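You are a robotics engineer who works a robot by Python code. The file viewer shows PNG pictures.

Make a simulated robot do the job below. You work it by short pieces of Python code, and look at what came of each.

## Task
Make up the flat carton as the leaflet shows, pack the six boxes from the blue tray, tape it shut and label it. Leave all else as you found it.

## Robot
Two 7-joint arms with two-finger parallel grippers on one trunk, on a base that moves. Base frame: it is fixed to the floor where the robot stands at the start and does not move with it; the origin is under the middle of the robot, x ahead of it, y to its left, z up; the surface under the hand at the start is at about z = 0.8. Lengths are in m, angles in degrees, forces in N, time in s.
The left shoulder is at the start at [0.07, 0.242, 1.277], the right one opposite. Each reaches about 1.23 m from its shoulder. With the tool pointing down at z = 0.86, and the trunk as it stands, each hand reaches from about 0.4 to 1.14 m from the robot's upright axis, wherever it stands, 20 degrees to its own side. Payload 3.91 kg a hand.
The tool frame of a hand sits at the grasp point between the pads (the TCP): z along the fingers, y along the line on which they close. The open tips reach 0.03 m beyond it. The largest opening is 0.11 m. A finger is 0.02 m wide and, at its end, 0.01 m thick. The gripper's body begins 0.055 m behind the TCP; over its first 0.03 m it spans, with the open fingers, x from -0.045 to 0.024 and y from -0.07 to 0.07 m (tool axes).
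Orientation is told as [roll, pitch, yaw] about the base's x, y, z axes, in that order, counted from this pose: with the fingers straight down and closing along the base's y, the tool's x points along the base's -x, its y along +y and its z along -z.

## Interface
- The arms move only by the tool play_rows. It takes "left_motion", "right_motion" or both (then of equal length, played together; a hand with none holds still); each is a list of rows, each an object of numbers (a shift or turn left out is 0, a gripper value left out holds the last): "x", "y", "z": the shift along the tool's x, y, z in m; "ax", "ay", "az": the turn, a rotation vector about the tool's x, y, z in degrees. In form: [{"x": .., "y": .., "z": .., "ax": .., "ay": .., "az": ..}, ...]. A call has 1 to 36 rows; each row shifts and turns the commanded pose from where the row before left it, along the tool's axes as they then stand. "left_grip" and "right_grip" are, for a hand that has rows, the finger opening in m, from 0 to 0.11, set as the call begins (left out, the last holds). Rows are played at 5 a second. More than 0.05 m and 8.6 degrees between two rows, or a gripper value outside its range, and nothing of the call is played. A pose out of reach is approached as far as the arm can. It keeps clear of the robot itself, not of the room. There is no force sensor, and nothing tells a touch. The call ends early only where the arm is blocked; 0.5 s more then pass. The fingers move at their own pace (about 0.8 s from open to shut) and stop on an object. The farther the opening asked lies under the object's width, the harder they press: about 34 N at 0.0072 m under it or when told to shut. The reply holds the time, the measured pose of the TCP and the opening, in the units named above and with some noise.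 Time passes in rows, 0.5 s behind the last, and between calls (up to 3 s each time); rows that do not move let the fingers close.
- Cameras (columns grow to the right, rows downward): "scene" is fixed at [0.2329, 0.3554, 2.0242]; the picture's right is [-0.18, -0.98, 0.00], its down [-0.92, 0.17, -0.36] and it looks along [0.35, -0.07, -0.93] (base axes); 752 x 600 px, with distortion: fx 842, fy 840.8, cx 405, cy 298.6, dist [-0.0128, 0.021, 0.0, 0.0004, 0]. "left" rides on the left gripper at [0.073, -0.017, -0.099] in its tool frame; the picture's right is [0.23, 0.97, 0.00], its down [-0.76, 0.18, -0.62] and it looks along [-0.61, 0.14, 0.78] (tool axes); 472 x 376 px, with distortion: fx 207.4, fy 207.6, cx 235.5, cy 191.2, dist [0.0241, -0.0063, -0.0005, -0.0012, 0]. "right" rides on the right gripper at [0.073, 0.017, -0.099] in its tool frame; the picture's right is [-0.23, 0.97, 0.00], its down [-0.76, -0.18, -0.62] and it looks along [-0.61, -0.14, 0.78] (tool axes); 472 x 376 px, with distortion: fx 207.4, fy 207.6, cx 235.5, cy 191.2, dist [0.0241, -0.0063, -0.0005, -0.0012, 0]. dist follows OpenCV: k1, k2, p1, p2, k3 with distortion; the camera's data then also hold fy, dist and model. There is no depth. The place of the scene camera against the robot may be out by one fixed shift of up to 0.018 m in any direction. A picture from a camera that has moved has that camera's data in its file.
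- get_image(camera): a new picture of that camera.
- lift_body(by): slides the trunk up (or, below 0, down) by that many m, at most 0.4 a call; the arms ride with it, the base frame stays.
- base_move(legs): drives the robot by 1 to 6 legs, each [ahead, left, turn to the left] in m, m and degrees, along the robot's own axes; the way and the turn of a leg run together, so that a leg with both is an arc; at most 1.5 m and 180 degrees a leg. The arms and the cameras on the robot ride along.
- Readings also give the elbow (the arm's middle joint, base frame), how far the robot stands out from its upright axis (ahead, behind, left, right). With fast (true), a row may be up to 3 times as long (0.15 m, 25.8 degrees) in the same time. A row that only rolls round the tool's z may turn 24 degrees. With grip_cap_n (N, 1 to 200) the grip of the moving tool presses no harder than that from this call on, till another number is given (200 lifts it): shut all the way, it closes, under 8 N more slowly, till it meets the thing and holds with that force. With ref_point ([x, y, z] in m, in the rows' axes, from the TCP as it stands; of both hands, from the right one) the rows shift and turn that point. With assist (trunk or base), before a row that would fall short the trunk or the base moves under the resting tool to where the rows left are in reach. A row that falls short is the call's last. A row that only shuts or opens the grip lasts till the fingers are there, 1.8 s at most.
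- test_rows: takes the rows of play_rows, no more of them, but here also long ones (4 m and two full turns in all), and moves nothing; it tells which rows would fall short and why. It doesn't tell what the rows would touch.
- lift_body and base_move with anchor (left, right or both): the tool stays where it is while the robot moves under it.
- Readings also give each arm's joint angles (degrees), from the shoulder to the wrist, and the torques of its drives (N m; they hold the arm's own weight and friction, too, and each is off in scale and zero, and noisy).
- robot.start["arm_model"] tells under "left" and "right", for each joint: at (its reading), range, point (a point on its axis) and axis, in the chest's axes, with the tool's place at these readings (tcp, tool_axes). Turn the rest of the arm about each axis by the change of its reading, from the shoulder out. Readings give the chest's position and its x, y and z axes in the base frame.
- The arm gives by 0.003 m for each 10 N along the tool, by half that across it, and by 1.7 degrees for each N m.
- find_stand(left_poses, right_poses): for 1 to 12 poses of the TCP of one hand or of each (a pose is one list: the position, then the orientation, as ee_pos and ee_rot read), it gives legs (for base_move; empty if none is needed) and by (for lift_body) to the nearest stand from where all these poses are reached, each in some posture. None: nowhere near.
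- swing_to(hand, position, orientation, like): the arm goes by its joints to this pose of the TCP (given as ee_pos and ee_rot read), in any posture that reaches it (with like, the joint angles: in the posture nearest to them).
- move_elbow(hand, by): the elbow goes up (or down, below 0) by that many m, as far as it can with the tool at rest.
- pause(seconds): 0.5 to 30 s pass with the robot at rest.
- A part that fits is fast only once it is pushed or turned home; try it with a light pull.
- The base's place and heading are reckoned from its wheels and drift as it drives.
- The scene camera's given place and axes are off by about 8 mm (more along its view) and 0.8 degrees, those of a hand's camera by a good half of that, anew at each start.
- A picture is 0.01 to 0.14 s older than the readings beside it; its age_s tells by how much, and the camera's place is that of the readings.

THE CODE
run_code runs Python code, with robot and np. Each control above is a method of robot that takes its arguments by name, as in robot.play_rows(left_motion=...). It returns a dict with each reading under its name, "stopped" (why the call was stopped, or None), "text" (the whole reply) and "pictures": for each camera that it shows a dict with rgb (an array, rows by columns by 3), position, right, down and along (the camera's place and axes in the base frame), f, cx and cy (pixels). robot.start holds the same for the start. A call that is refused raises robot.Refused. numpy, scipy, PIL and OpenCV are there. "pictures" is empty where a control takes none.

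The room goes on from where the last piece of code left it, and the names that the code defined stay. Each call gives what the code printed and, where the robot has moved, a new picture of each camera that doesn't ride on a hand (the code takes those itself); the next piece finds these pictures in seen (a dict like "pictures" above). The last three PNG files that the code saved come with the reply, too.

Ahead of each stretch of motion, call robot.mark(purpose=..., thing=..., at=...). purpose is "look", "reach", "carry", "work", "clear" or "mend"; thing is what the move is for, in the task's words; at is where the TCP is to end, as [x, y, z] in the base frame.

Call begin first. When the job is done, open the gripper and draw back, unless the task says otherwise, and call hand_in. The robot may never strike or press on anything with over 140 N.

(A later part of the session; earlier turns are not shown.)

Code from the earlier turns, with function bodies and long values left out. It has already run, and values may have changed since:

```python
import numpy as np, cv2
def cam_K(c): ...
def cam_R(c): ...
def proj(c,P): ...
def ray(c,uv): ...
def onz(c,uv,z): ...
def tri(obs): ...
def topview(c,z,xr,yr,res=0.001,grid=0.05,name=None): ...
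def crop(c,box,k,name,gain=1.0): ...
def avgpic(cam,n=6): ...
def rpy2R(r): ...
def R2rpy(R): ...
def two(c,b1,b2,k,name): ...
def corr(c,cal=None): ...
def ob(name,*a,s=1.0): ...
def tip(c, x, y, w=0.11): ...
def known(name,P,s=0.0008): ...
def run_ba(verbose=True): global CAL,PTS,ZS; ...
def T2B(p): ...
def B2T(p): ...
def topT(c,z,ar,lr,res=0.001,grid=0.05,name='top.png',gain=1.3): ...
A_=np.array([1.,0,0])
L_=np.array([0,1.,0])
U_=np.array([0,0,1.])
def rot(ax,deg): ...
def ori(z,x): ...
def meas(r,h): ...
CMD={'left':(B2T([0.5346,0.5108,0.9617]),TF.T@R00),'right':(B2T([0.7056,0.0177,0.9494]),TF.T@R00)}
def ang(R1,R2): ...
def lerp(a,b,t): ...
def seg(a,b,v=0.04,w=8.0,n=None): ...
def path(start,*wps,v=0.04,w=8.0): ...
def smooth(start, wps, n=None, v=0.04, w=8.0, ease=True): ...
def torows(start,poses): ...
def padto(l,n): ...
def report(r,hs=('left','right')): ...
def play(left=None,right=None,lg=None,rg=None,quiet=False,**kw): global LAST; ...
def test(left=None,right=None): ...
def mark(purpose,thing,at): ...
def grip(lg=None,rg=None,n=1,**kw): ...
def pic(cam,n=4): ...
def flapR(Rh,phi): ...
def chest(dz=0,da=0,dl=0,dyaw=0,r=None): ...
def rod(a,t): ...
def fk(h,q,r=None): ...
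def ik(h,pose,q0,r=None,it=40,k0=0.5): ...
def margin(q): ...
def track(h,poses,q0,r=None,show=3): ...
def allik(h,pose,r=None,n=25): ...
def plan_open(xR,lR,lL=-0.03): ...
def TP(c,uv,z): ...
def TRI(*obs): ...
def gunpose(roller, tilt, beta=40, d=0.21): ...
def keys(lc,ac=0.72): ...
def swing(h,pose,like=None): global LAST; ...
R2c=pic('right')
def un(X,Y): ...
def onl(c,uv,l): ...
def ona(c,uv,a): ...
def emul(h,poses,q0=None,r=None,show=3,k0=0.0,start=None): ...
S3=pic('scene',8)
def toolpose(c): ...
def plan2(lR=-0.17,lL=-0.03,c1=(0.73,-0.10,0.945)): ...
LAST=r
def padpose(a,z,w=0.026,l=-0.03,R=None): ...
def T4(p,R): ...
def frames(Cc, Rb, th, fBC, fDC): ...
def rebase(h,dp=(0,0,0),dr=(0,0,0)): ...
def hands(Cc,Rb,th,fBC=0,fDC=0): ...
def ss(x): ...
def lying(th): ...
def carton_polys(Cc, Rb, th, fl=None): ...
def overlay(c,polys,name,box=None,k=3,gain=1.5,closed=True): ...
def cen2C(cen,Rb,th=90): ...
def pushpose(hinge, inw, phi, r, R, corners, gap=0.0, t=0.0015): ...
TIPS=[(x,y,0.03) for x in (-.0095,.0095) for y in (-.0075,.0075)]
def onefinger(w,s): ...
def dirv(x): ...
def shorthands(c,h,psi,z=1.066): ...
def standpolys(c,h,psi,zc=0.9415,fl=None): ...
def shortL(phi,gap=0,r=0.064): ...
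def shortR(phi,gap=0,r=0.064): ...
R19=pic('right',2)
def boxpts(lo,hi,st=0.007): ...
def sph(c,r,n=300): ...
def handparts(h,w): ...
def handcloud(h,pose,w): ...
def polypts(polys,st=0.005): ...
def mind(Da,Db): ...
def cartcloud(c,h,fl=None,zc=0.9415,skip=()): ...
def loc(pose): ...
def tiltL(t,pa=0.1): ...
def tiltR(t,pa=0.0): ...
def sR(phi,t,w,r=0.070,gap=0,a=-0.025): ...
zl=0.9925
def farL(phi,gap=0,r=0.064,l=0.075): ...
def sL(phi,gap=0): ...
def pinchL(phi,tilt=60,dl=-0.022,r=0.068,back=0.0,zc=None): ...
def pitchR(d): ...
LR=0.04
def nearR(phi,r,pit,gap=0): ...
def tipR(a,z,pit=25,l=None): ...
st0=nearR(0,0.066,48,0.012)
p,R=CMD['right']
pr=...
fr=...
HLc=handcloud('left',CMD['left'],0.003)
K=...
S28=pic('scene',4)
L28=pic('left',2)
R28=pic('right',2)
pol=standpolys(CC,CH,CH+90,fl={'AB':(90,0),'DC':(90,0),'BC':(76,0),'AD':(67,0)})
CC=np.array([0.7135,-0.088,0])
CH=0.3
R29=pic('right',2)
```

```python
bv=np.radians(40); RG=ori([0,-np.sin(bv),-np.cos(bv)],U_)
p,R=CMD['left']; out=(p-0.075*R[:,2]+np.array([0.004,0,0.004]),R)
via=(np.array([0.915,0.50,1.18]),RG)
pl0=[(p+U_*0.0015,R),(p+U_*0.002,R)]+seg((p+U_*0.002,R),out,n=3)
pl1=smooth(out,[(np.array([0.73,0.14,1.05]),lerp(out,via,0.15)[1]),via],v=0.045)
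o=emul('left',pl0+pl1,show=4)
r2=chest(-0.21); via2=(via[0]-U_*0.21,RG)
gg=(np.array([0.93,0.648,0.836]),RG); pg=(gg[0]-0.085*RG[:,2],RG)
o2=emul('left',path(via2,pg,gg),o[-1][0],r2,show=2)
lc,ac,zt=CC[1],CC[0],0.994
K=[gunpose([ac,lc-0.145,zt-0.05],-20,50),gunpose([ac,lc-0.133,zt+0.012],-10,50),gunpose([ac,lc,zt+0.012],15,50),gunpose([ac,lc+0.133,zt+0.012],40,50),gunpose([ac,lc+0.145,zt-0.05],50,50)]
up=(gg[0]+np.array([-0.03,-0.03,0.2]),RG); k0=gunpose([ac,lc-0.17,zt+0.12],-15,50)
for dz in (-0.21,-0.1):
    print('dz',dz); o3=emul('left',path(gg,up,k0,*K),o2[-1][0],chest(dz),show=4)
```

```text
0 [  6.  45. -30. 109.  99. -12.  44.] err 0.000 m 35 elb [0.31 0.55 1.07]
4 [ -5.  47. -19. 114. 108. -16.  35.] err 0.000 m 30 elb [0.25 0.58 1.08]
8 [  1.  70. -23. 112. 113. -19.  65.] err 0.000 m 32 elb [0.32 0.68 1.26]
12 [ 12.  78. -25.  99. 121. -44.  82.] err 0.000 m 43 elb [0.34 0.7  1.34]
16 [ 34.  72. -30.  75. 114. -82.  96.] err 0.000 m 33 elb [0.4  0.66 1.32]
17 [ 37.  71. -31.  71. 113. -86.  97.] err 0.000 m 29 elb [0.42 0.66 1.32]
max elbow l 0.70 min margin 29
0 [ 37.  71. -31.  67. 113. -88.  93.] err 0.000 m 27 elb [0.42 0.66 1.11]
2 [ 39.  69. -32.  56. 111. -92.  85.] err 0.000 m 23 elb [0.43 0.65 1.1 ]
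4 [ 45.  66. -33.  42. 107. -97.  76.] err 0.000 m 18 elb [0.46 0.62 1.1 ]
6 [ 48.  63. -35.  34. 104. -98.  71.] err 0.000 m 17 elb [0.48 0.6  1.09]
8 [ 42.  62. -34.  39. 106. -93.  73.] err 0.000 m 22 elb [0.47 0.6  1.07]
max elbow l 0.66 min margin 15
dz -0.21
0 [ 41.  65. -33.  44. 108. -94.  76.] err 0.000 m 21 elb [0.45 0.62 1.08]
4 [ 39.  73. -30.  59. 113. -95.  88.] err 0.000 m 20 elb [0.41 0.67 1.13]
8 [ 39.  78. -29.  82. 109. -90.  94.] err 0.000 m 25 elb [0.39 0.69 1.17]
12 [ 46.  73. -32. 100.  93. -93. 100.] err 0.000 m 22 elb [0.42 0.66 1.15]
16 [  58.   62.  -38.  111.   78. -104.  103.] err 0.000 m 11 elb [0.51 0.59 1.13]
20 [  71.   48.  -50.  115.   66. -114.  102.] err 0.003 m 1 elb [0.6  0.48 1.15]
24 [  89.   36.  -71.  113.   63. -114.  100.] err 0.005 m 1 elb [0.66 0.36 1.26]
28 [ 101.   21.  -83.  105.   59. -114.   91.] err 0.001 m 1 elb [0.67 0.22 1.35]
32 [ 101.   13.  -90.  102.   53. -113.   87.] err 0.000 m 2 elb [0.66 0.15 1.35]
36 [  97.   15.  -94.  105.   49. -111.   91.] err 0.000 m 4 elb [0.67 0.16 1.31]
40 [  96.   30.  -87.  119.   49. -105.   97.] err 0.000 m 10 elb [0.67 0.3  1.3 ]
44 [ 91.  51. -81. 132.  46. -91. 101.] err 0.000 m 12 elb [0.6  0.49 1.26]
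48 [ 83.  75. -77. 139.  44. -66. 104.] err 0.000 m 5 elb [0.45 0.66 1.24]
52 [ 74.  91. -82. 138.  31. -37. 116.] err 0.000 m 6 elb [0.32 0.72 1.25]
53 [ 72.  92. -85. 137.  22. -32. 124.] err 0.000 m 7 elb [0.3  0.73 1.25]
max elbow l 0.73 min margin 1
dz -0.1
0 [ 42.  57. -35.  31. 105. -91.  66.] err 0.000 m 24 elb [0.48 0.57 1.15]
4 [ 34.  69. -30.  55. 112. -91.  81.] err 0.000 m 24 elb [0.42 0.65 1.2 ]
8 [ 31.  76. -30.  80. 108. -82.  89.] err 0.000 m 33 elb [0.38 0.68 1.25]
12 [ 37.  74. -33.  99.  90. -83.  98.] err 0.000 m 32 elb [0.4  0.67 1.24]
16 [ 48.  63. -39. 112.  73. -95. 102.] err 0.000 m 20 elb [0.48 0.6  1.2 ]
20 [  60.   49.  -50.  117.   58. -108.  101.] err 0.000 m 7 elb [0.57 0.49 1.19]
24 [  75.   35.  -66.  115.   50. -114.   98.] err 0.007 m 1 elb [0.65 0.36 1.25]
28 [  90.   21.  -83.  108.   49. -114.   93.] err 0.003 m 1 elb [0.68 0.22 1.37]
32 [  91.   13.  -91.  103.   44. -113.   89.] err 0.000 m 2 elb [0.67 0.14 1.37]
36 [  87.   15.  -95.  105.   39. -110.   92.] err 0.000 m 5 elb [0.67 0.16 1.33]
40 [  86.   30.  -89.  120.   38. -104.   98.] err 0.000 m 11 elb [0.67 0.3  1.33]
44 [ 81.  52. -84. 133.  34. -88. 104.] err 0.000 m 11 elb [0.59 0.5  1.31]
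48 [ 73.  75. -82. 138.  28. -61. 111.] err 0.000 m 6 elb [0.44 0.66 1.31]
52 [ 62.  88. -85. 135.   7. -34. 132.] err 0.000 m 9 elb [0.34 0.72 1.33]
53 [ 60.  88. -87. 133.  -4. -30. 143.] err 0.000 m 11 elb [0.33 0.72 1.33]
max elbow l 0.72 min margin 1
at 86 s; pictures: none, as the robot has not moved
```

```python
o=emul('left',pl0,show=0); q=o[-1][0]
for dz in np.linspace(0,-0.2,6)[1:]: q,e,pts=ik('left',out,q,chest(dz),it=7,k0=0)
print(q.round(0),pts[3].round(2))
r2=chest(-0.2); via2=(np.array([0.915,0.50,0.985]),RG)
pl1=smooth(out,[(np.array([0.76,0.18,1.03]),lerp(out,via2,0.25)[1]),via2],v=0.045)
o2=emul('left',pl1+path(via2,pg,gg),q,r2,show=2)
qq=np.array(LAST['right_joint angles'])
for dz in np.linspace(0,-0.2,6)[1:]: qq,e,pts=ik('right',CMD['right'],qq,chest(dz),it=7,k0=0)
print(qq.round(0),pts[3].round(2))
```

```text
max elbow l 0.58 min margin 30
[ 42.  77. -65. 128. 128.   8.  43.] [0.39 0.68 1.15]
0 [ 45.  79. -67. 127. 132.   5.  44.] err 0.000 m 17 elb [0.39 0.69 1.17]
2 [ 77.  85. -96. 122. 135.  -6.  57.] err 0.000 m 22 elb [0.37 0.7  1.23]
4 [  84.   87. -101.  114.  132.  -22.   71.] err 0.000 m 30 elb [0.35 0.71 1.24]
6 [  86.   87. -100.  104.  133.  -38.   79.] err 0.000 m 31 elb [0.35 0.71 1.25]
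8 [  87.   84. -100.   91.  134.  -54.   85.] err 0.000 m 30 elb [0.38 0.7  1.25]
10 [  87.   79. -101.   75.  135.  -70.   88.] err 0.000 m 29 elb [0.42 0.68 1.24]
12 [  86.   77. -102.   67.  137.  -75.   85.] err 0.000 m 27 elb [0.43 0.67 1.24]
14 [  83.   75. -102.   56.  140.  -79.   76.] err 0.000 m 24 elb [0.45 0.66 1.23]
16 [  78.   71. -103.   41.  144.  -85.   67.] err 0.000 m 20 elb [0.48 0.63 1.21]
18 [  74.   67. -102.   33.  147.  -87.   62.] err 0.000 m 17 elb [0.5  0.61 1.18]
20 [  71.   67. -102.   37.  149.  -82.   63.] err 0.000 m 15 elb [0.5  0.61 1.17]
max elbow l 0.71 min margin 15
[  63.   20.  -80.  120.    4.  -85. -106.] [ 0.41 -0.52  1.02]
at 86 s; pictures: none, as the robot has not moved
```

```python
def swivel(h,pose,q,r=None,steps=range(-12,13),dq=6):
    # family of postures for one pose, walking the null space both ways
    out={0:ik(h,pose,q,r,it=15,k0=0)}
    for sg in (1,-1):
        qq=out[0][0].copy(); prev=None
        for i in range(1,max(steps)+1):
            p,R,pts,axs=fk(h,qq,r); J=np.r_[np.cross(axs,p-pts).T,axs.T]; n=np.linalg.svd(J)[2][-1]
            if prev is None:
                de=sum(n[j]*np.cross(axs[j],pts[3]-pts[j]) for j in range(3)); n*=sg*np.sign(de[2])
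            elif n@prev<0: n=-n
            prev=n; qq,e,pts=ik(h,pose,qq+n/np.abs(n).max()*dq,r,it=6,k0=0)
            if e>0.003: break
            out[sg*i]=(qq,e,pts)
    return dict(sorted(out.items()))
def showsw(d,st=2):
    for k,(q,e,pts) in d.items():
        if k%st==0: print(k,q.round(0),'m %.0f'%margin(q),'elb',pts[3].round(2))
def preview(h,q0,q1,r=None,n=9):
    for t in np.linspace(0,1,n):
        p,R,pts,_=fk(h,np.array(q0)+(np.array(q1)-q0)*t,r); print('  ',p.round(2),'z',R[:,2].round(2),'x',R[:,0].round(2),'elb',pts[3].round(2))
via=(np.array([0.915,0.50,1.19]),RG)
sw=swivel('left',via,[37,71,-31,71,113,-86,97]); showsw(sw)
```

```text
-8 [  30.   46.   14.   71.   76. -114.  100.] m 1 elb [0.46 0.53 1.16]
-6 [  28.   54.    4.   71.   88. -106.  101.] m 9 elb [0.44 0.58 1.2 ]
-4 [ 29.  61.  -8.  71.  98. -98. 101.] m 17 elb [0.42 0.62 1.24]
-2 [ 32.  67. -19.  71. 107. -91.  99.] m 24 elb [0.42 0.64 1.29]
0 [ 37.  71. -31.  71. 113. -87.  98.] m 28 elb [0.42 0.66 1.32]
2 [ 45.  74. -43.  71. 118. -83.  96.] m 32 elb [0.42 0.66 1.35]
4 [ 53.  76. -55.  71. 122. -81.  95.] m 34 elb [0.42 0.67 1.38]
6 [ 61.  77. -67.  71. 126. -79.  93.] m 36 elb [0.42 0.67 1.4 ]
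8 [ 71.  78. -79.  71. 129. -77.  92.] m 35 elb [0.42 0.67 1.41]
10 [ 80.  78. -91.  71. 132. -75.  90.] m 32 elb [0.43 0.67 1.43]
12 [  89.   77. -103.   71.  136.  -74.   89.] m 28 elb [0.43 0.67 1.45]
at 86 s; pictures: none, as the robot has not moved
```

```python
crop(R19,(0,180,110,310),8,'a.png',1.8); crop(S3,(0,560,170,600),7,'b.png',1.8)
for l in (0.72,0.74,0.76,0.78):
    P=onl(R2c,[un(719,763),un(722,790),un(541,738),un(598,727)],l); print(l,P[0].round(3),proj(corr(R19),T2B(P)).round(1).tolist())
    Q=np.array([[0.555,l,z] for z in (0.8,1.0,1.2,1.4)]); print('   scene',proj(corr(S3),T2B(Q)).round(0).tolist())
```

```text
0.72 [0.508 0.72  0.944] [[15.5, 219.8], [30.6, 213.5], [38.0, 295.8], [19.5, 277.8]]
   scene [[36.0, 621.0], [-38.0, 621.0], [-150.0, 620.0], [-339.0, 621.0]]
0.74 [0.509 0.74  0.944] [[12.4, 219.2], [27.9, 212.8], [35.4, 295.8], [16.5, 277.7]]
   scene [[22.0, 628.0], [-56.0, 629.0], [-173.0, 631.0], [-372.0, 636.0]]
0.76 [0.51  0.76  0.944] [[9.5, 218.6], [25.2, 212.2], [32.8, 295.8], [13.7, 277.5]]
   scene [[7.0, 635.0], [-74.0, 638.0], [-196.0, 642.0], [-406.0, 652.0]]
0.78 [0.512 0.78  0.944] [[6.6, 218.0], [22.5, 211.5], [30.3, 295.8], [10.8, 277.4]]
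   scene [[-8.0, 643.0], [-92.0, 647.0], [-219.0, 654.0], [-441.0, 668.0]]
at 86 s; pictures: a.png, b.png
```

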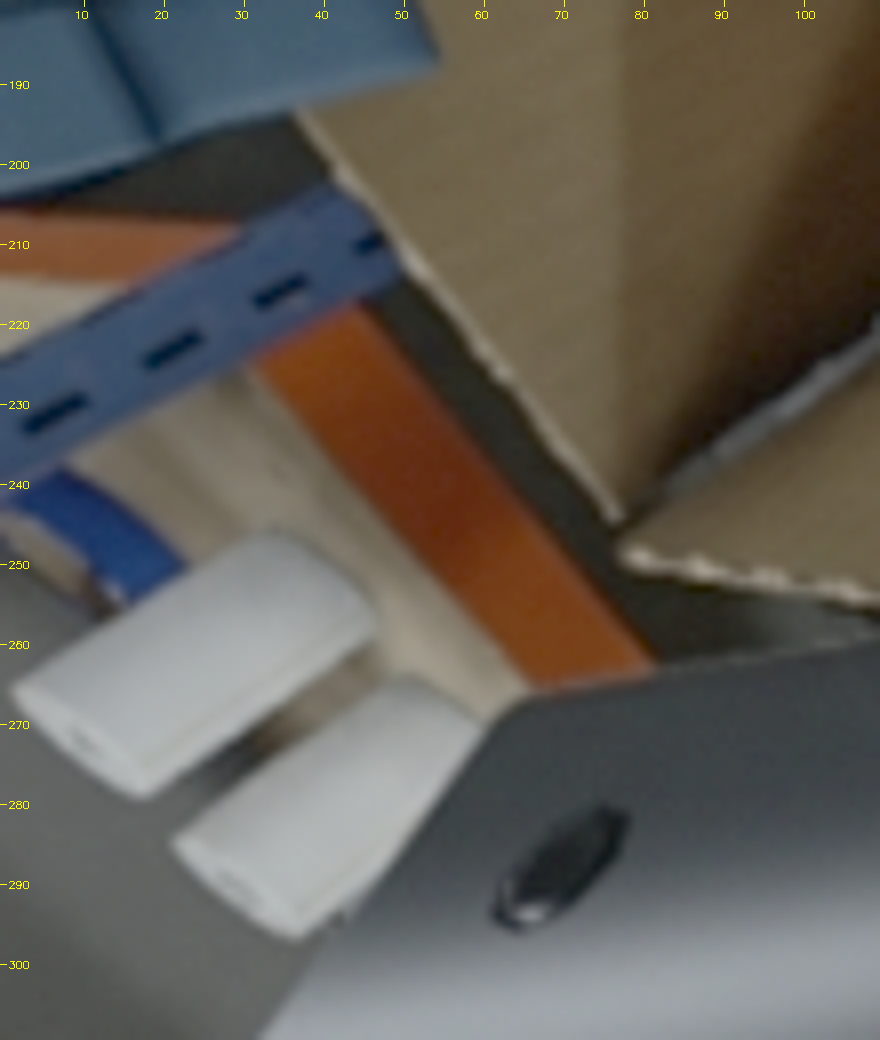

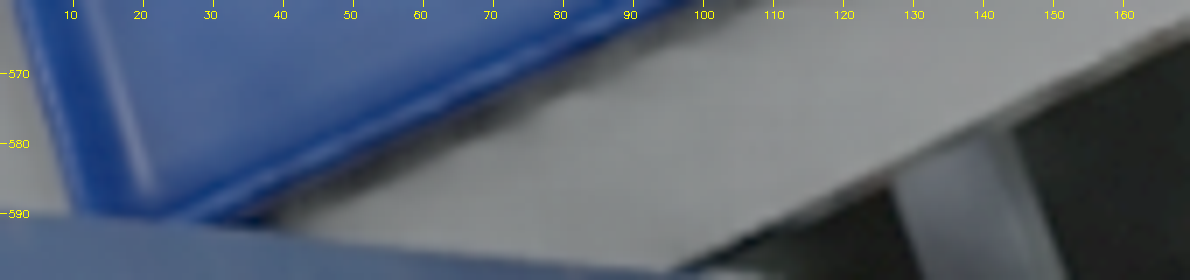

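```python
print('junction top',TRI((R2c,un(719,763)),(R19,(31,224.5))))
print('junction bot',TRI((R2c,un(722,790)),(R19,(44.5,217.5))))
print('roll1 top',TRI((R2c,un(618,722)),(R19,(9.5,272))),'roll2 top',TRI((R2c,un(561,734)),(R19,(29.5,290.5))))
for a in (0.53,0.54,0.55): print(a,ona(S3,[(0,590),(100,598.5)],a).round(3))
for l in (0.61,0.63):
    print(l,[ (k,onl(R2c,[un(*v)],l)[0].round(3).tolist()) for k,v in dict(up_top=(608,250),up_topR=(627,243),up_bot=(868,1415),up_botR=(888,1415),b3lo=(390,588),b3lo2=(663,522),b3hi=(658,497),b2lo=(430,845),b2hi=(719,763)).items()])
```

```text
junction top (array([0.49913566, 0.61945472, 0.94503938]), [array([-0.3,  0.4]), array([ 0.4, -0.6])])
junction bot (array([0.49577958, 0.62336806, 0.90533861]), [array([-0.2,  0.2]), array([ 0.2, -0.3])])
roll1 top (array([0.36054485, 0.73275786, 1.04300384]), [array([-0.1,  0.1]), array([ 0.2, -0.3])]) roll2 top (array([0.26061905, 0.73278211, 1.04257187]), [array([-0.2,  0.2]), array([ 0.2, -0.4])])
0.53 [[0.53  0.61  1.16 ]
 [0.53  0.61  0.881]]
0.54 [[0.54  0.626 1.118]
 [0.54  0.627 0.825]]
0.55 [[0.55  0.643 1.075]
 [0.55  0.644 0.769]]
0.61 [('up_top', [0.501, 0.61, 1.779]), ('up_topR', [0.532, 0.61, 1.779]), ('up_bot', [0.501, 0.61, 0.126]), ('up_botR', [0.524, 0.61, 0.126]), ('b3lo', [0.047, 0.61, 1.321]), ('b3lo2', [0.496, 0.61, 1.315]), ('b3hi', [0.496, 0.61, 1.356]), ('b2lo', [0.047, 0.61, 0.901]), ('b2hi', [0.5, 0.61, 0.943])]
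0.63 [('up_top', [0.503, 0.63, 1.797]), ('up_topR', [0.535, 0.63, 1.798]), ('up_bot', [0.502, 0.63, 0.109]), ('up_botR', [0.526, 0.63, 0.108]), ('b3lo', [0.039, 0.63, 1.33]), ('b3lo2', [0.497, 0.63, 1.324]), ('b3hi', [0.498, 0.63, 1.365]), ('b2lo', [0.039, 0.63, 0.9]), ('b2hi', [0.501, 0.63, 0.943])]
at 86 s; pictures: none, as the robot has not moved
```

```python
RACK={'upright':((0.497,0.617,0),(0.54,0.665,1.85)),'beam_lo':((-0.6,0.617,0.897),(0.54,1.1,0.948)),'beam_hi':((-0.6,0.617,1.315),(0.54,1.1,1.368)),
      'beam_top':((-0.6,0.617,1.73),(0.54,1.1,1.85)),'rolls':((0.0,0.69,0.94),(0.41,0.78,1.05)),'table':((0.546,-0.42,0.72),(1.17,0.77,0.80)),'tray':((0.585,0.275,0.8),(0.795,0.745,0.85))}
def dbox(P,b): return np.linalg.norm(np.maximum(0,np.maximum(np.array(b[0])-P,P-np.array(b[1]))),axis=1)
def armclear(pts):
    up=np.linspace(pts[1],pts[3],14); fo=np.linspace(pts[3],pts[5],14); res=[]
    for k,b in RACK.items():
        res.append((min(dbox(up,b).min()-0.065,(dbox(fo,b)-np.linspace(0.065,0.053,14)).min()),k))
    m=min(res); return round(m[0],3),m[1]
def showsw(d,st=2):
    for k,(q,e,pts) in d.items():
        if k%st==0: print(k,q.round(0),'m %.0f'%margin(q),'elb',pts[3].round(2),armclear(pts))
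for q,dz in (([38.0,53.9,-44.9,117.9,71.4,-85.6,-23.9],0),([38.7,50.9,-45.6,112.6,79.8,-87.2,62.8],0),([9.5,63.0,-27.9,123.3,79.4,-33.2,159.2],0),(robot.start['left_joint angles'],-0.18)):
    print(armclear(fk('left',q,chest(dz))[2]))
for bvd in (0,25,40):
    R=ori([0,-np.sin(np.radians(bvd)),-np.cos(np.radians(bvd))],-L_); G=(np.array([0.93,0.645,0.836]),R)
    for dz in (-0.1,-0.2,-0.3):
        r=chest(dz); q,e,pts=ik('left',G,[50,62,-50,45,110,-90,70],r,k0=0)
        if e>0.003: print(bvd,dz,'out of reach'); continue
        sw=swivel('left',G,q,r,steps=range(-30,31))
        good=[(armclear(p)[0],margin(qq),k) for k,(qq,e,p) in sw.items() if margin(qq)>8]
        for nm,gs in (('down',[g for g in good if g[2]<0]),('up',[g for g in good if g[2]>0])):
            if gs: c,m,k=max(gs); print(bvd,dz,nm,c,sw[k][0].round(0),sw[k][2][3].round(2))
```

```text
(np.float64(0.003), 'upright')
(np.float64(0.023), 'upright')
(np.float64(0.014), 'beam_hi')
(np.float64(0.01), 'upright')
0 -0.1 down 0.163 [ 69.  17. 101.  53. -77. -74.  33.] [0.64 0.26 1.17]
0 -0.1 up -0.036 [  86.   63. -134.   53.  121.  -53.   86.] [0.52 0.59 1.31]
0 -0.2 down 0.148 [ 72.  14.  93.  61. -74. -83.  30.] [0.65 0.23 1.1 ]
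0 -0.2 up -0.063 [ 70.  72. -90.  61.  94. -70.  94.] [0.46 0.64 1.19]
0 -0.3 down -0.037 [  31.   55.    1.   66.   46. -106.   86.] [0.45 0.58 0.91]
0 -0.3 up -0.063 [  90.   75. -106.   66.   97.  -75.   96.] [0.44 0.66 1.15]
25 -0.1 down 0.148 [ 67.  28. 105.  38. -65. -93.  34.] [0.62 0.37 1.17]
25 -0.1 up -0.031 [  75.   61. -124.   38.  153.  -66.   61.] [0.53 0.58 1.26]
25 -0.2 down -0.011 [  33.   47.   12.   49.   53. -105.   75.] [0.47 0.54 0.98]
25 -0.2 up -0.063 [ 56.  70. -70.  49. 115. -78.  77.] [0.46 0.63 1.15]
25 -0.3 down -0.063 [ 48.  71. -45.  55. 102. -89.  84.] [0.44 0.65 1.05]
25 -0.3 up -0.062 [ 78.  75. -93.  55. 121. -80.  81.] [0.45 0.65 1.12]
40 -0.1 down 0.074 [ 63.  39. 116.  18. -64. -98.  42.] [0.57 0.47 1.17]
40 -0.1 up 0.004 [ 60.  55. -98.  18. 153. -86.  54.] [0.53 0.54 1.18]
40 -0.2 down -0.026 [  37.   50.    6.   38.   71. -105.   72.] [0.48 0.55 1.01]
40 -0.2 up -0.064 [ 59.  67. -78.  38. 134. -84.  67.] [0.48 0.61 1.14]
40 -0.3 down -0.063 [ 47.  68. -40.  47. 113. -94.  79.] [0.45 0.64 1.03]
40 -0.3 up -0.063 [ 69.  72. -82.  47. 133. -86.  74.] [0.46 0.64 1.09]
at 86 s; pictures: none, as the robot has not moved
```

```python
def emul(h,poses,q0=None,r=None,show=3,k0=0.0):
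    r=r or LAST; q=np.array(q0 if q0 is not None else LAST[h+'_joint angles'],float); out=[]
    for i,ps in enumerate(poses):
        q,e,pts=ik(h,ps,q,r,it=7,k0=k0); out.append((q,e,pts))
        if show and (i%show==0 or i==len(poses)-1): print(i,q.round(0),'err %.3f'%e,'m %.0f'%margin(q),'elb',pts[3].round(2),armclear(pts))
    cl=[armclear(o[2]) for o in out]; i=int(np.argmin([c[0] for c in cl]))
    print(h,'min clearance',cl[i],'at',i,'min margin %.0f'%min(margin(o[0]) for o in out),'max err %.3f'%max(o[1] for o in out))
    return out
bvd=30; R=ori([0,-np.sin(np.radians(bvd)),-np.cos(np.radians(bvd))],-L_); G=(np.array([0.93,0.645,0.836]),R)
for dz in (-0.08,-0.12):
    r=chest(dz); q,e,pts=ik('left',G,[50,62,-50,45,110,-90,70],r,k0=0); print('gun',dz,e)
    sw=swivel('left',G,q,r,steps=range(-36,37)); showsw({k:v for k,v in sw.items() if k<=0},4)
be=90-bvd
K=[gunpose([ac,lc-0.145,zt-0.05],-20,be),gunpose([ac,lc-0.133,zt+0.012],-10,be),gunpose([ac,lc-0.02,zt+0.012],10,be),gunpose([ac,lc+0.133,zt+0.012],35,be),gunpose([ac,lc+0.145,zt-0.05],45,be)]
for dz in (0,-0.1):
    r=chest(dz); q,e,pts=ik('left',K[0],[85,5,-90,90,48,-102,89],r,k0=0); sw=swivel('left',K[0],q,r,steps=range(-20,21)); print('start',dz); showsw(sw,4)
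    for k in (min(sw)+1,0,max(sw)-1):
        emul('left',path(*K),sw[k][0],r,show=5)
```

```text
gun -0.08 3.8898003955982385e-16
-36 [  74.   37.  141.   29. -101.  -83.   36.] m 6 elb [0.61 0.44 1.24] (np.float64(0.116), 'upright')
-32 [ 68.  34. 120.  29. -77. -90.  36.] m 25 elb [0.61 0.41 1.2 ] (np.float64(0.128), 'upright')
-28 [ 62.  32. 100.  29. -53. -96.  39.] m 19 elb [0.59 0.41 1.16] (np.float64(0.126), 'upright')
-24 [  55.   32.   80.   29.  -29. -100.   43.] m 15 elb [0.57 0.41 1.13] (np.float64(0.112), 'upright')
-20 [  48.   34.   60.   29.   -5. -102.   49.] m 13 elb [0.55 0.43 1.11] (np.float64(0.089), 'upright')
-16 [  43.   37.   40.   29.   19. -101.   56.] m 14 elb [0.53 0.46 1.09] (np.float64(0.06), 'upright')
-12 [ 39.  42.  19.  29.  43. -98.  61.] m 17 elb [0.51 0.49 1.1 ] (np.float64(0.028), 'upright')
-8 [ 38.  48.  -4.  29.  67. -92.  65.] m 23 elb [0.49 0.53 1.12] (np.float64(-0.002), 'upright')
-4 [ 40.  53. -27.  29.  89. -87.  66.] m 27 elb [0.49 0.55 1.14] (np.float64(-0.022), 'upright')
0 [ 46.  57. -51.  29. 108. -82.  65.] m 27 elb [0.49 0.56 1.17] (np.float64(-0.03), 'upright')
gun -0.12 3.544829474200556e-16
-36 [ 79.  35. 134.  36. -99. -85.  33.] m 13 elb [0.63 0.41 1.23] (np.float64(0.141), 'upright')
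-32 [ 71.  31. 114.  36. -75. -94.  34.] m 21 elb [0.62 0.39 1.18] (np.float64(0.144), 'tray')
-28 [  63.   29.   95.   36.  -51. -101.   37.] m 14 elb [0.61 0.38 1.13] (np.float64(0.134), 'tray')
-24 [  55.   29.   76.   36.  -27. -105.   43.] m 10 elb [0.58 0.39 1.09] (np.float64(0.122), 'tray')
-20 [  48.   32.   58.   36.   -3. -107.   51.] m 8 elb [0.55 0.42 1.06] (np.float64(0.096), 'upright')
-16 [  41.   37.   39.   36.   21. -106.   59.] m 9 elb [0.52 0.46 1.04] (np.float64(0.058), 'upright')
-12 [  37.   43.   19.   36.   45. -102.   65.] m 13 elb [0.49 0.5  1.05] (np.float64(0.019), 'upright')
-8 [ 35.  50.  -3.  36.  70. -95.  70.] m 20 elb [0.48 0.54 1.08] (np.float64(-0.021), 'upright')
-4 [ 38.  57. -27.  36.  91. -88.  71.] m 27 elb [0.47 0.58 1.11] (np.float64(-0.047), 'upright')
0 [ 45.  61. -51.  36. 109. -82.  70.] m 33 elb [0.48 0.59 1.15] (np.float64(-0.056), 'upright')
start 0
-12 [ 26.  -6. -42. 100. -44. -95.  32.] m 17 elb [0.36 0.06 0.99] (np.float64(0.2), 'table')
-8 [  44.    7.  -64.  100.  -21. -109.   53.] m 6 elb [0.52 0.14 1.08] (np.float64(0.211), 'tray')
-4 [  63.   13.  -85.  100.    3. -112.   76.] m 3 elb [0.62 0.16 1.22] (np.float64(0.322), 'tray')
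0 [  84.   11. -108.  100.   27. -106.   98.] m 9 elb [0.67 0.12 1.39] (np.float64(0.349), 'beam_hi')
4 [ 104.   -1. -132.  100.   50.  -90.  118.] m 15 elb [0.63 0.02 1.57] (np.float64(0.349), 'beam_hi')
0 [ 21. -12. -35. 104. -49. -90.  27.] err 0.000 m 11 elb [0.31 0.03 0.98] (np.float64(0.231), 'table')
5 [ 15.  -7. -23. 123. -34. -87.  26.] err 0.000 m 16 elb [0.28 0.08 0.95] (np.float64(0.239), 'table')
10 [  5.   0.  -1. 135.  -4. -78.  29.] err 0.000 m 9 elb [0.22 0.19 0.92] (np.float64(0.263), 'table')
15 [ -6.   4.  19. 132.  27. -62.  29.] err 0.000 m 12 elb [0.13 0.26 0.92] (np.float64(0.25), 'tray')
16 [ -8.   4.  21. 129.  32. -58.  27.] err 0.000 m 15 elb [0.11 0.27 0.92] (np.float64(0.233), 'tray')
left min clearance (np.float64(0.23), 'table') at 2 min margin 8 max err 0.000
0 [  85.   13. -106.  104.   27. -106.   99.] err 0.000 m 9 elb [0.67 0.15 1.4 ] (np.float64(0.349), 'beam_hi')
5 [  85.   33. -103.  123.   21.  -99.  110.] err 0.000 m 16 elb [0.66 0.33 1.41] (np.float64(0.238), 'upright')
10 [  80.   61. -103.  135.    6.  -76.  122.] err 0.000 m 9 elb [0.54 0.57 1.4 ] (np.float64(-0.018), 'upright')
15 [  69.   80. -105.  132.  -18.  -49.  148.] err 0.000 m 12 elb [0.4  0.68 1.4 ] (np.float64(-0.061), 'beam_hi')
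16 [  66.   80. -106.  129.  -26.  -47.  156.] err 0.000 m 15 elb [0.39 0.69 1.4 ] (np.float64(-0.063), 'beam_hi')
left min clearance (np.float64(-0.063), 'beam_hi') at 16 min margin 8 max err 0.000
0 [ 111.   -3. -137.  104.   54.  -84.  125.] err 0.000 m 10 elb [0.61 0.01 1.63] (np.float64(0.349), 'beam_hi')
5 [ 117.   15. -139.  123.   38.  -80.  142.] err 0.000 m 8 elb [0.63 0.19 1.67] (np.float64(0.349), 'beam_hi')
10 [ 116.   46. -146.  135.    7.  -73.  151.] err 0.005 m 1 elb [0.59 0.47 1.6 ] (np.float64(0.094), 'upright')
15 [ 105.   74. -145.  132.  -22.  -53.  160.] err 0.000 m 2 elb [0.45 0.66 1.47] (np.float64(-0.022), 'upright')
16 [ 101.   74. -144.  129.  -29.  -52.  168.] err 0.000 m 3 elb [0.44 0.66 1.46] (np.float64(-0.022), 'upright')
left min clearance (np.float64(-0.043), 'upright') at 12 min margin 1 max err 0.005
start -0.1
0 [  89.   12. -103.  104.   32. -109.   94.] m 6 elb [0.67 0.13 1.34] (np.float64(0.339), 'beam_hi')
4 [ 111.    2. -127.  104.   54.  -91.  113.] m 20 elb [0.62 0.05 1.53] (np.float64(0.339), 'beam_hi')
0 [  85.   15.  -95.  107.   26. -112.   90.] err 0.000 m 3 elb [0.67 0.17 1.3 ] (np.float64(0.339), 'beam_hi')
5 [  82.   34.  -88.  125.   24. -104.   99.] err 0.000 m 11 elb [0.66 0.35 1.3 ] (np.float64(0.227), 'upright')
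10 [ 74.  63. -83. 139.  18. -80. 110.] err 0.000 m 5 elb [0.53 0.58 1.29] (np.float64(-0.031), 'upright')
15 [ 62.  84. -85. 138.  -2. -49. 135.] err 0.000 m 6 elb [0.36 0.7  1.32] (np.float64(-0.065), 'beam_hi')
16 [ 59.  85. -87. 136.  -9. -45. 143.] err 0.000 m 8 elb [0.36 0.71 1.32] (np.float64(-0.065), 'beam_hi')
left min clearance (np.float64(-0.065), 'beam_hi') at 13 min margin 3 max err 0.000
0 [  90.   14. -101.  107.   32. -109.   95.] err 0.000 m 6 elb [0.68 0.16 1.35] (np.float64(0.339), 'beam_hi')
5 [  90.   34.  -96.  125.   28. -102.  105.] err 0.000 m 13 elb [0.66 0.34 1.35] (np.float64(0.231), 'beam_hi')
10 [ 84.  63. -94. 139.  18. -79. 115.] err 0.000 m 5 elb [0.53 0.58 1.32] (np.float64(-0.03), 'beam_hi')
15 [ 73.  84. -96. 138.  -2. -49. 136.] err 0.000 m 6 elb [0.37 0.7  1.33] (np.float64(-0.065), 'beam_hi')
16 [ 70.  85. -98. 136. -10. -46. 144.] err 0.000 m 8 elb [0.36 0.71 1.33] (np.float64(-0.065), 'beam_hi')
left min clearance (np.float64(-0.065), 'beam_hi') at 11 min margin 4 max err 0.000
0 [ 123.   -5. -137.  107.   63.  -78.  123.] err 0.000 m 10 elb [0.56 0.02 1.63] (np.float64(0.339), 'beam_hi')
5 [ 130.   14. -140.  125.   47.  -73.  140.] err 0.000 m 7 elb [0.57 0.2  1.68] (np.float64(0.339), 'beam_hi')
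10 [ 129.   47. -146.  139.   18.  -69.  146.] err 0.005 m 1 elb [0.55 0.49 1.57] (np.float64(0.061), 'upright')
15 [ 119.   80. -146.  138.   -6.  -50.  146.] err 0.000 m 1 elb [0.39 0.69 1.39] (np.float64(-0.063), 'beam_hi')
16 [ 115.   82. -146.  136.  -14.  -47.  153.] err 0.000 m 1 elb [0.38 0.69 1.37] (np.float64(-0.064), 'beam_hi')
left min clearance (np.float64(-0.064), 'beam_hi') at 16 min margin 1 max err 0.006
at 86 s; pictures: none, as the robot has not moved
```

```python
bv=np.radians(30); RG=ori([0,-np.sin(bv),-np.cos(bv)],-L_)
via=(np.array([0.915,0.49,1.075]),RG); G=(np.array([0.93,0.645,0.836]),RG); pg=(G[0]-0.085*RG[:,2],RG)
r2=chest(-0.09); via2=(via[0]-U_*0.09,RG)
o=emul('left',path(G,pg,via2),[53,31,70,30,-18,-102,45],r2,show=2); qv=o[-1][0]
q,e,pts=ik('left',via,qv,None,k0=0); print(q.round(0),e)
sw=swivel('left',via,q,None); showsw(sw)
```

```text
0 [  53.   33.   70.   32.  -19. -104.   46.] err 0.000 m 11 elb [0.57 0.42 1.12] (np.float64(0.102), 'upright')
2 [  55.   35.   69.   32.  -19. -107.   46.] err 0.000 m 8 elb [0.57 0.44 1.14] (np.float64(0.09), 'upright')
4 [  54.   25.   69.   50.  -21. -114.   45.] err 0.011 m 1 elb [0.59 0.35 1.1 ] (np.float64(0.155), 'upright')
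6 [  57.   16.   72.   62.  -29. -114.   42.] err 0.034 m 1 elb [0.6  0.27 1.1 ] (np.float64(0.183), 'tray')
8 [  64.    7.   80.   71.  -43. -114.   37.] err 0.029 m 1 elb [0.63 0.18 1.14] (np.float64(0.229), 'tray')
left min clearance (np.float64(0.09), 'upright') at 2 min margin 1 max err 0.035
[  69.    7.   87.   71.  -53. -114.   32.] 0.0004725042517328005
0 [  69.    7.   87.   71.  -53. -114.   32.] m 1 elb [0.64 0.17 1.27] (np.float64(0.274), 'upright')
2 [  76.    7.   97.   71.  -65. -107.   28.] m 8 elb [0.66 0.16 1.33] (np.float64(0.281), 'upright')
4 [ 84.   9. 108.  71. -77. -99.  25.] m 16 elb [0.67 0.17 1.39] (np.float64(0.282), 'upright')
6 [ 92.  12. 119.  71. -89. -91.  24.] m 24 elb [0.68 0.2  1.46] (np.float64(0.278), 'beam_hi')
8 [  99.   16.  129.   71. -101.  -82.   25.] m 18 elb [0.67 0.24 1.51] (np.float64(0.267), 'beam_hi')
10 [ 105.   22.  139.   71. -113.  -73.   27.] m 8 elb [0.66 0.29 1.56] (np.float64(0.245), 'upright')
at 86 s; pictures: none, as the robot has not moved
```

```python
bv=np.radians(20); RG=ori([0,-np.sin(bv),-np.cos(bv)],L_); G=(np.array([0.93,0.635,0.836]),RG); pg=(G[0]-0.08*RG[:,2],RG)
viaA=(np.array([0.885,0.56,1.02]),ori([0.1,0,-1],L_))
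for dz in (-0.03,-0.06):
    r2=chest(dz); q,e,pts=ik('left',G,[48,34,50,35,0,-98,-130],r2,k0=0); print(dz,e); sw=swivel('left',G,q,r2,steps=range(-8,9)); showsw(sw,4)
    o=emul('left',path(G,pg,(viaA[0]+U_*dz,viaA[1])),q,r2,show=2); qv=o[-1][0]
q,e,pts=ik('left',viaA,qv,None,k0=0); print(q.round(0),e,armclear(pts))
o=emul('left',pl0,show=0); preview('left',o[-1][0],q)
pl1=smooth(out,[(np.array([0.76,0.16,1.05]),lerp(out,viaA,0.45)[1]),viaA],v=0.045)
o2=emul('left',pl1,o[-1][0],show=2)
```

```text
-0.03 1.3208587256747105e-15
-8 [  35.   43.    8.   33.   47.  -89. -114.] m 26 elb [0.49 0.49 1.13] (np.float64(0.028), 'upright')
-4 [  38.   36.   30.   33.   23.  -93. -120.] m 22 elb [0.51 0.45 1.11] (np.float64(0.062), 'upright')
0 [  43.   31.   51.   33.   -1.  -94. -127.] m 21 elb [0.53 0.41 1.12] (np.float64(0.098), 'upright')
4 [  50.   28.   71.   33.  -25.  -93. -134.] m 22 elb [0.56 0.39 1.14] (np.float64(0.129), 'upright')
8 [  57.   27.   92.   33.  -49.  -88. -140.] m 27 elb [0.59 0.37 1.17] (np.float64(0.15), 'upright')
0 [  43.   32.   51.   36.   -1.  -99. -127.] err 0.000 m 16 elb [0.53 0.42 1.12] (np.float64(0.094), 'upright')
2 [  40.   27.   50.   53.   -2. -106. -126.] err 0.000 m 9 elb [0.52 0.38 1.08] (np.float64(0.113), 'upright')
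4 [  34.   20.   46.   72.   -6. -108. -124.] err 0.000 m 7 elb [0.49 0.33 1.03] (np.float64(0.137), 'tray')
5 [  32.   17.   44.   80.   -9. -109. -122.] err 0.000 m 6 elb [0.47 0.3  1.01] (np.float64(0.129), 'tray')
left min clearance (np.float64(0.09), 'upright') at 1 min margin 6 max err 0.000
-0.06 7.666068004913574e-16
-8 [  33.   43.   10.   38.   47.  -92. -112.] m 23 elb [0.48 0.5  1.09] (np.float64(0.018), 'upright')
-4 [  37.   36.   31.   38.   23.  -97. -119.] m 18 elb [0.5  0.45 1.07] (np.float64(0.06), 'upright')
0 [  43.   30.   51.   38.   -1.  -99. -127.] m 16 elb [0.53 0.41 1.08] (np.float64(0.103), 'upright')
4 [  50.   26.   70.   38.  -25.  -97. -135.] m 18 elb [0.57 0.37 1.11] (np.float64(0.137), 'tray')
8 [  58.   25.   90.   38.  -49.  -92. -142.] m 23 elb [0.6  0.35 1.15] (np.float64(0.149), 'tray')
0 [  43.   31.   51.   41.   -1. -102. -127.] err 0.000 m 13 elb [0.53 0.41 1.09] (np.float64(0.099), 'upright')
2 [  40.   27.   49.   55.   -3. -108. -126.] err 0.000 m 7 elb [0.52 0.38 1.06] (np.float64(0.115), 'upright')
4 [  35.   20.   46.   73.   -6. -109. -124.] err 0.000 m 6 elb [0.49 0.33 1.  ] (np.float64(0.111), 'tray')
5 [  32.   17.   44.   80.   -8. -109. -122.] err 0.000 m 6 elb [0.47 0.31 0.98] (np.float64(0.103), 'tray')
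left min clearance (np.float64(0.094), 'upright') at 1 min margin 6 max err 0.000
[  32.   17.   44.   80.   -8. -109. -122.] 7.03409071826095e-16 (np.float64(0.157), 'tray')
left min clearance (np.float64(0.045), 'rolls') at 4 min margin 30 max err 0.000
   [0.7  0.08 1.02] z [ 0.49 -0.87 -0.12] x [-0.84 -0.5   0.21] elb [0.25 0.58 1.08]
   [0.78 0.11 1.06] z [ 0.51 -0.84 -0.19] x [-0.82 -0.41 -0.39] elb [0.27 0.55 1.06]
   [0.85 0.16 1.08] z [ 0.58 -0.76 -0.3 ] x [-0.59 -0.14 -0.79] elb [0.3  0.52 1.04]
   [0.91 0.24 1.1 ] z [ 0.67 -0.61 -0.42] x [-0.36  0.23 -0.9 ] elb [0.33 0.49 1.03]
   [0.95 0.32 1.11] z [ 0.73 -0.41 -0.55] x [-0.25  0.59 -0.77] elb [0.35 0.45 1.02]
   [0.97 0.41 1.11] z [ 0.7  -0.2  -0.68] x [-0.25  0.83 -0.5 ] elb [0.38 0.42 1.02]
   [0.96 0.49 1.09] z [ 0.58 -0.04 -0.81] x [-0.25  0.94 -0.22] elb [0.41 0.38 1.02]
   [0.93 0.54 1.06] z [ 0.37  0.04 -0.93] x [-0.17  0.99 -0.03] elb [0.44 0.34 1.03]
   [0.89 0.56 1.02] z [ 0.1 -0.  -1. ] x [-0.  1. -0.] elb [0.47 0.31 1.04]
0 [ -5.  47. -18. 113. 108. -20.  32.] err 0.000 m 31 elb [0.25 0.59 1.08] (np.float64(0.044), 'rolls')
2 [ -1.  50. -17. 111. 109. -32.  23.] err 0.000 m 33 elb [0.28 0.6  1.1 ] (np.float64(0.042), 'rolls')
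4 [  4.  53. -18. 108. 108. -43.  16.] err 0.000 m 36 elb [0.31 0.61 1.13] (np.float64(0.05), 'rolls')
6 [  9.  56. -21. 106. 106. -53.   9.] err 0.000 m 38 elb [0.34 0.61 1.15] (np.float64(0.037), 'upright')
8 [ 15.  58. -24. 104. 103. -62.   1.] err 0.000 m 40 elb [0.37 0.61 1.18] (np.float64(0.018), 'upright')
10 [ 18.  62. -26.  99. 101. -71. -12.] err 0.000 m 44 elb [0.38 0.63 1.21] (np.float64(-0.009), 'upright')
12 [ 21.  65. -27.  94.  96. -78. -26.] err 0.000 m 37 elb [0.39 0.64 1.24] (np.float64(-0.032), 'upright')
14 [ 23.  67. -29.  89.  90. -81. -41.] err 0.000 m 34 elb [0.39 0.65 1.26] (np.float64(-0.05), 'upright')
16 [ 25.  69. -31.  85.  82. -81. -55.] err 0.000 m 34 elb [0.39 0.66 1.28] (np.float64(-0.062), 'upright')
18 [ 25.  71. -33.  81.  74. -77. -70.] err 0.000 m 38 elb [0.39 0.67 1.3 ] (np.float64(-0.062), 'upright')
19 [ 25.  71. -33.  80.  73. -75. -73.] err 0.000 m 40 elb [0.39 0.67 1.3 ] (np.float64(-0.061), 'upright')
left min clearance (np.float64(-0.062), 'upright') at 16 min margin 31 max err 0.000
at 86 s; pictures: none, as the robot has not moved
```

```python
qA=q.copy()
mark('clear','carton: far long bottom flap',out[0])
play(pl0,None,0.011)
mark('work','carton: hold the bottom flaps flat',tipR(0.008,0.992)[0])
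play(None,[tipR(0.011,1.007),tipR(0.009,0.999),tipR(0.008,0.9935)])
R30=pic('right',2); S30=pic('scene',4); pol=standpolys(CC,CH,CH+90,fl={'AB':(90,0),'DC':(90,0),'BC':(90,0),'AD':(90,0)})
overlay(S30,pol,'a.png',(380,100,752,420)); overlay(R30,pol,'c.png',k=2); L30=pic('left',2); crop(L30,(0,0,472,376),2,'b.png',1.5)
```

```text
left p [0.7015 0.0759 1.0206] err mm [-0.7 -0.  -1.4] rot err [-0.   0.   0.3] w 0.0109 q [-5.6, 47.3, -18.6, 115.2, 106.0, -14.8, 36.4] tq [13.54, 24.82, 10.92, 13.25, -0.19, -0.17, -0.09] elb [0.24 0.59 1.08]
t 88.0 stopped None chest [0.011, 0.005, 1.4561]
right p [ 0.6999 -0.0473  1.0186] err mm [1.8 0.8 3.8] rot err [ 0.  -0.5 -0.4] w 0.0 q [51.1, 20.5, -89.9, 109.4, -13.9, -73.9, -96.6] tq [31.23, -1.82, 6.74, 10.28, 0.57, 0.25, 0.3] elb [ 0.34 -0.52  1.13]
t 89.0 stopped None chest [0.0111, 0.0048, 1.4561]
at 89 s; pictures: scene, a.png, c.png, b.png
```

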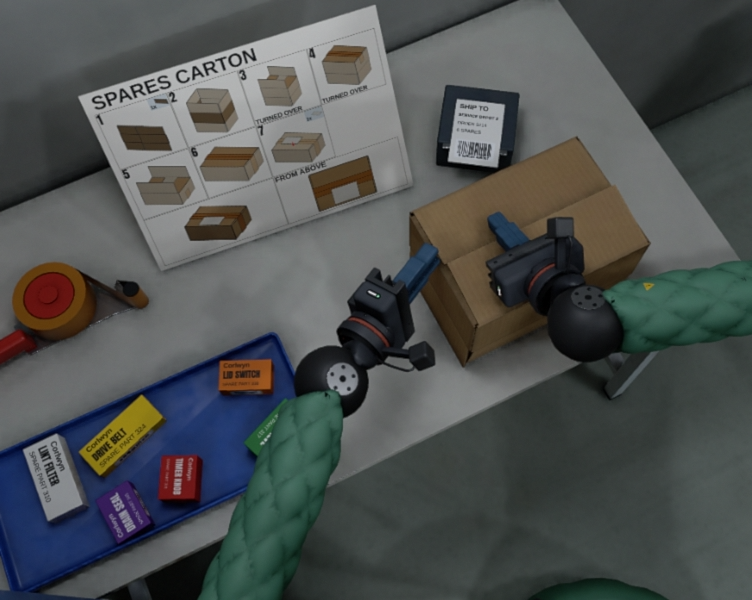

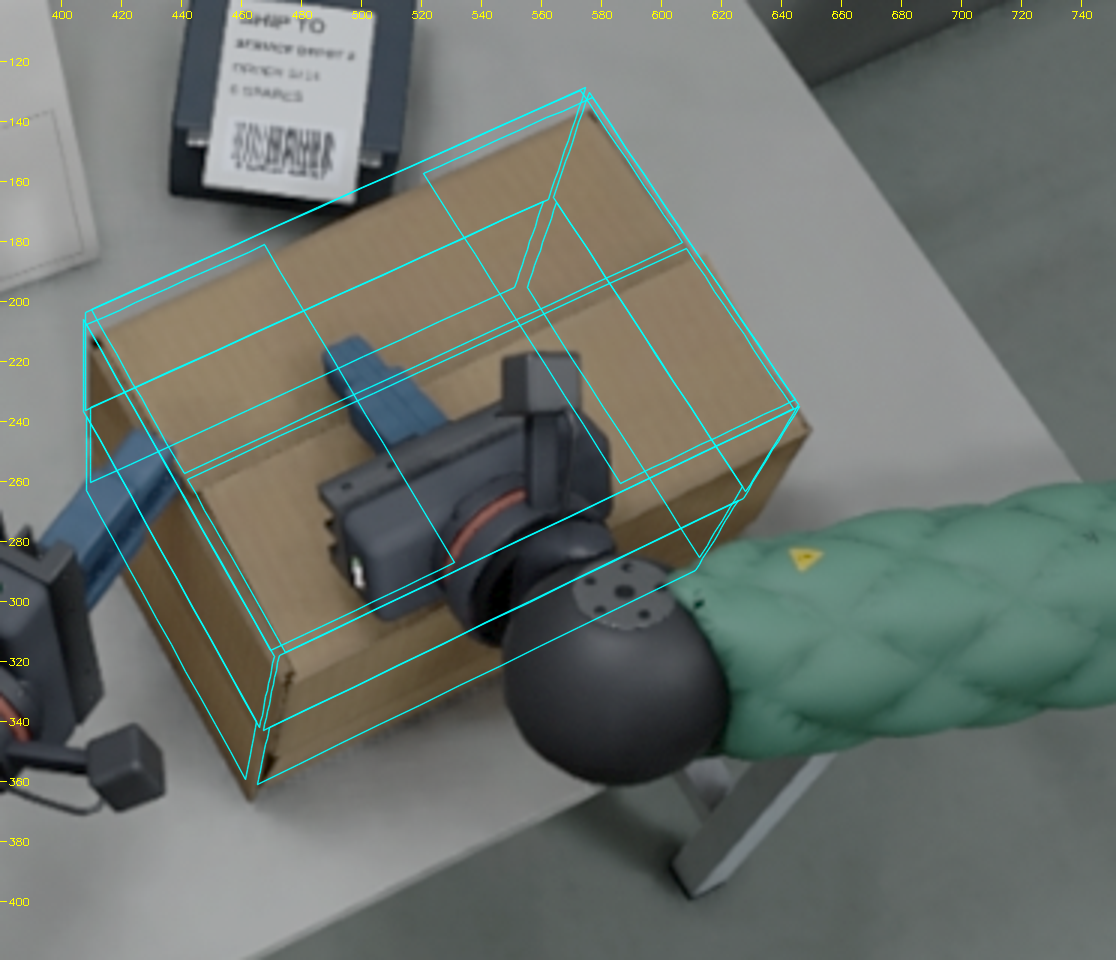

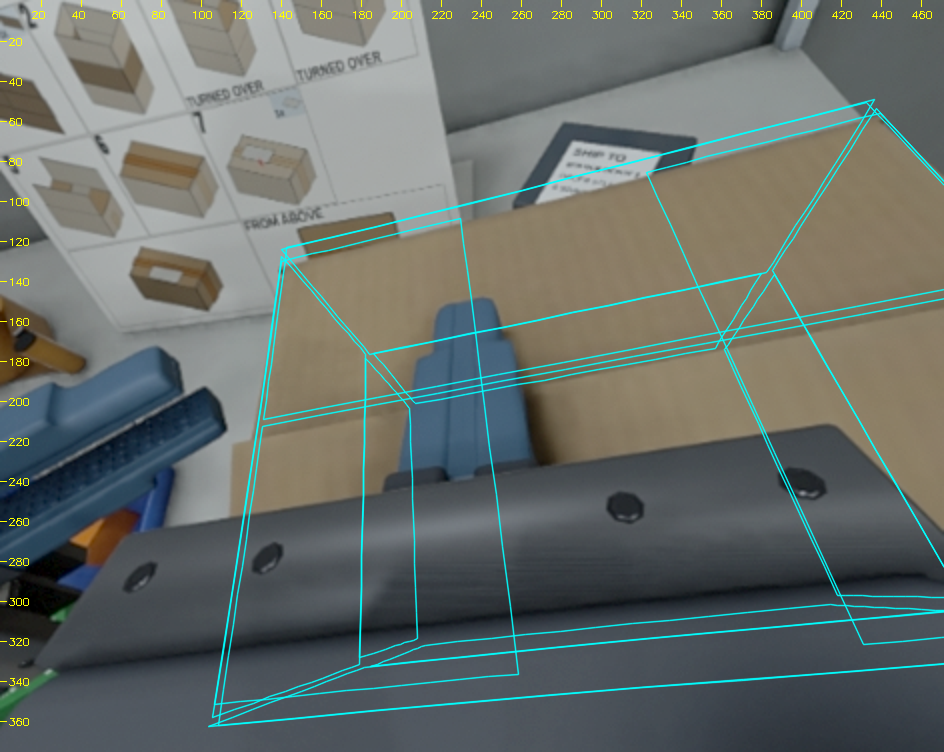

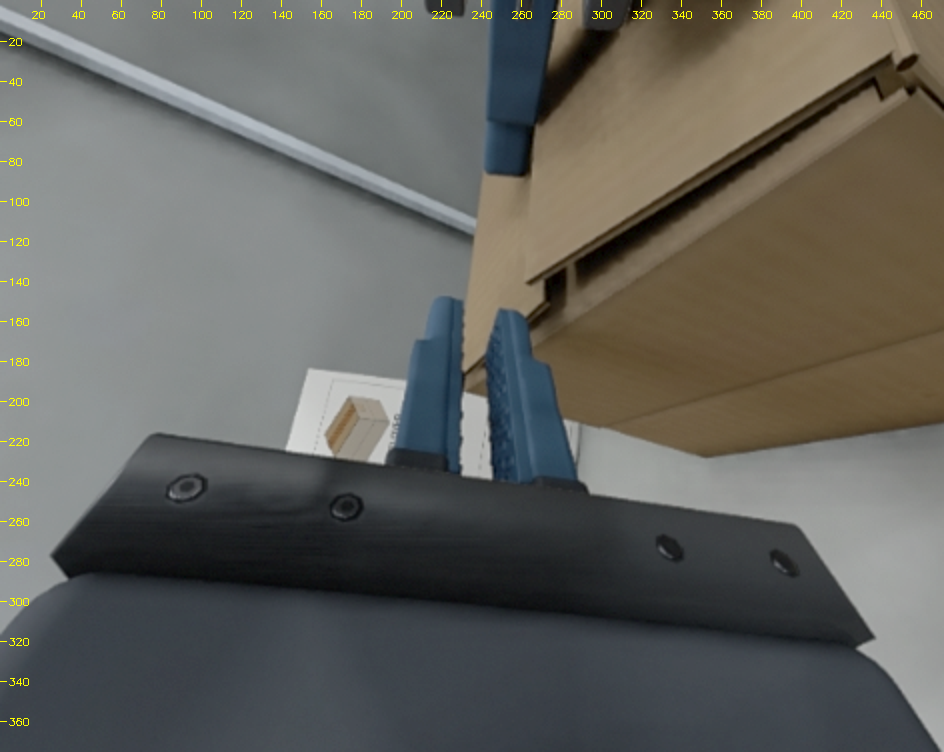

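```python
import inspect
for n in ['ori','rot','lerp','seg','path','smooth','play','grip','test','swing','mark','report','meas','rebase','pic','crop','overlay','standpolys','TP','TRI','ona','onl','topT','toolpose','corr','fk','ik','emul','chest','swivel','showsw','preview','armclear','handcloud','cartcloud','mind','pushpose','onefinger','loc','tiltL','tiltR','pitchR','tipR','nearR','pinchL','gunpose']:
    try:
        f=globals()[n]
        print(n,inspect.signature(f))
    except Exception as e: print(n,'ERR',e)
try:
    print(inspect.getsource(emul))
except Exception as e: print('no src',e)
print(CMD)
S31=pic('scene','S31'); 
```

```text
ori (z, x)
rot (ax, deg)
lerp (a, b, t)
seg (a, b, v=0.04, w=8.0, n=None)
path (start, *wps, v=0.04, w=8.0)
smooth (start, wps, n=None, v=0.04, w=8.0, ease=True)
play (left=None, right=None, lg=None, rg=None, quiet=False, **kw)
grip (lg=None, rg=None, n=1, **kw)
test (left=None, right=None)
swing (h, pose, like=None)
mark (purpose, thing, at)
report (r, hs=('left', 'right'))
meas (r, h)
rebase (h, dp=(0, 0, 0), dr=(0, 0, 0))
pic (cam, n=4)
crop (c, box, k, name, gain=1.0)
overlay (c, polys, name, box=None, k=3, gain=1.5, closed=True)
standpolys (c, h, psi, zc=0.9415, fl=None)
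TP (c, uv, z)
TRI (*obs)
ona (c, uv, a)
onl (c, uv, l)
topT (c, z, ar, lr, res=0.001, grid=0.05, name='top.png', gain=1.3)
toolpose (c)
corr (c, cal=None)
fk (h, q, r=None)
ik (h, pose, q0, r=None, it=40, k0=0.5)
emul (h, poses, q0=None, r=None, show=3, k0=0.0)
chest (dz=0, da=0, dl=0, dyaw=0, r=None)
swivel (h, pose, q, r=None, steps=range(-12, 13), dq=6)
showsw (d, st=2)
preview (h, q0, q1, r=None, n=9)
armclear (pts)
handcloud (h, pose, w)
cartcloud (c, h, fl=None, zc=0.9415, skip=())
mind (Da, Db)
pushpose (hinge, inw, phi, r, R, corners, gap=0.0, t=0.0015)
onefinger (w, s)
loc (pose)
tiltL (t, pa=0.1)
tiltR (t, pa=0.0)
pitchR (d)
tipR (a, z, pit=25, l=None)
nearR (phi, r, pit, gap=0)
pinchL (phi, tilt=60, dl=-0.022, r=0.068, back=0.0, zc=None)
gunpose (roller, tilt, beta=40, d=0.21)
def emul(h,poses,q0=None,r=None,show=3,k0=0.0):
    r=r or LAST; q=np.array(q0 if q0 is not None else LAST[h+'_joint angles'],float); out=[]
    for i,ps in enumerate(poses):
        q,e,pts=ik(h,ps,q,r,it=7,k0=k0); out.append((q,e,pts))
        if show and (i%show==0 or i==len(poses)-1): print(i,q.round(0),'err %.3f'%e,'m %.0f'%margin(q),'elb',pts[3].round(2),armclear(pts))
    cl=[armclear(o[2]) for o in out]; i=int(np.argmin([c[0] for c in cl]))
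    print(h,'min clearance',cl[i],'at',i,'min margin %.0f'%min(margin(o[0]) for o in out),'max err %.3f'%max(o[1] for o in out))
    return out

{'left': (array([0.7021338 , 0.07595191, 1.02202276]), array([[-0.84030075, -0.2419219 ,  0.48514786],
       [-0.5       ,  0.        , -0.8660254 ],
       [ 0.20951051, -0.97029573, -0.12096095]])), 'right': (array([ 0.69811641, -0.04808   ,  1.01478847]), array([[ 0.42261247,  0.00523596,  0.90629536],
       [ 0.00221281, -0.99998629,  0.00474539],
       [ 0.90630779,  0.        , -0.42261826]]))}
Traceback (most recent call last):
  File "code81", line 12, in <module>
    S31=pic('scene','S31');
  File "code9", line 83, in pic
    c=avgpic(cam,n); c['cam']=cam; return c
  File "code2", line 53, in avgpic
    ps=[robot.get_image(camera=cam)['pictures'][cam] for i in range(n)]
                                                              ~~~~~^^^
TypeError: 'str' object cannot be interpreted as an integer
at 89 s; pictures: none, as the robot has not moved
```

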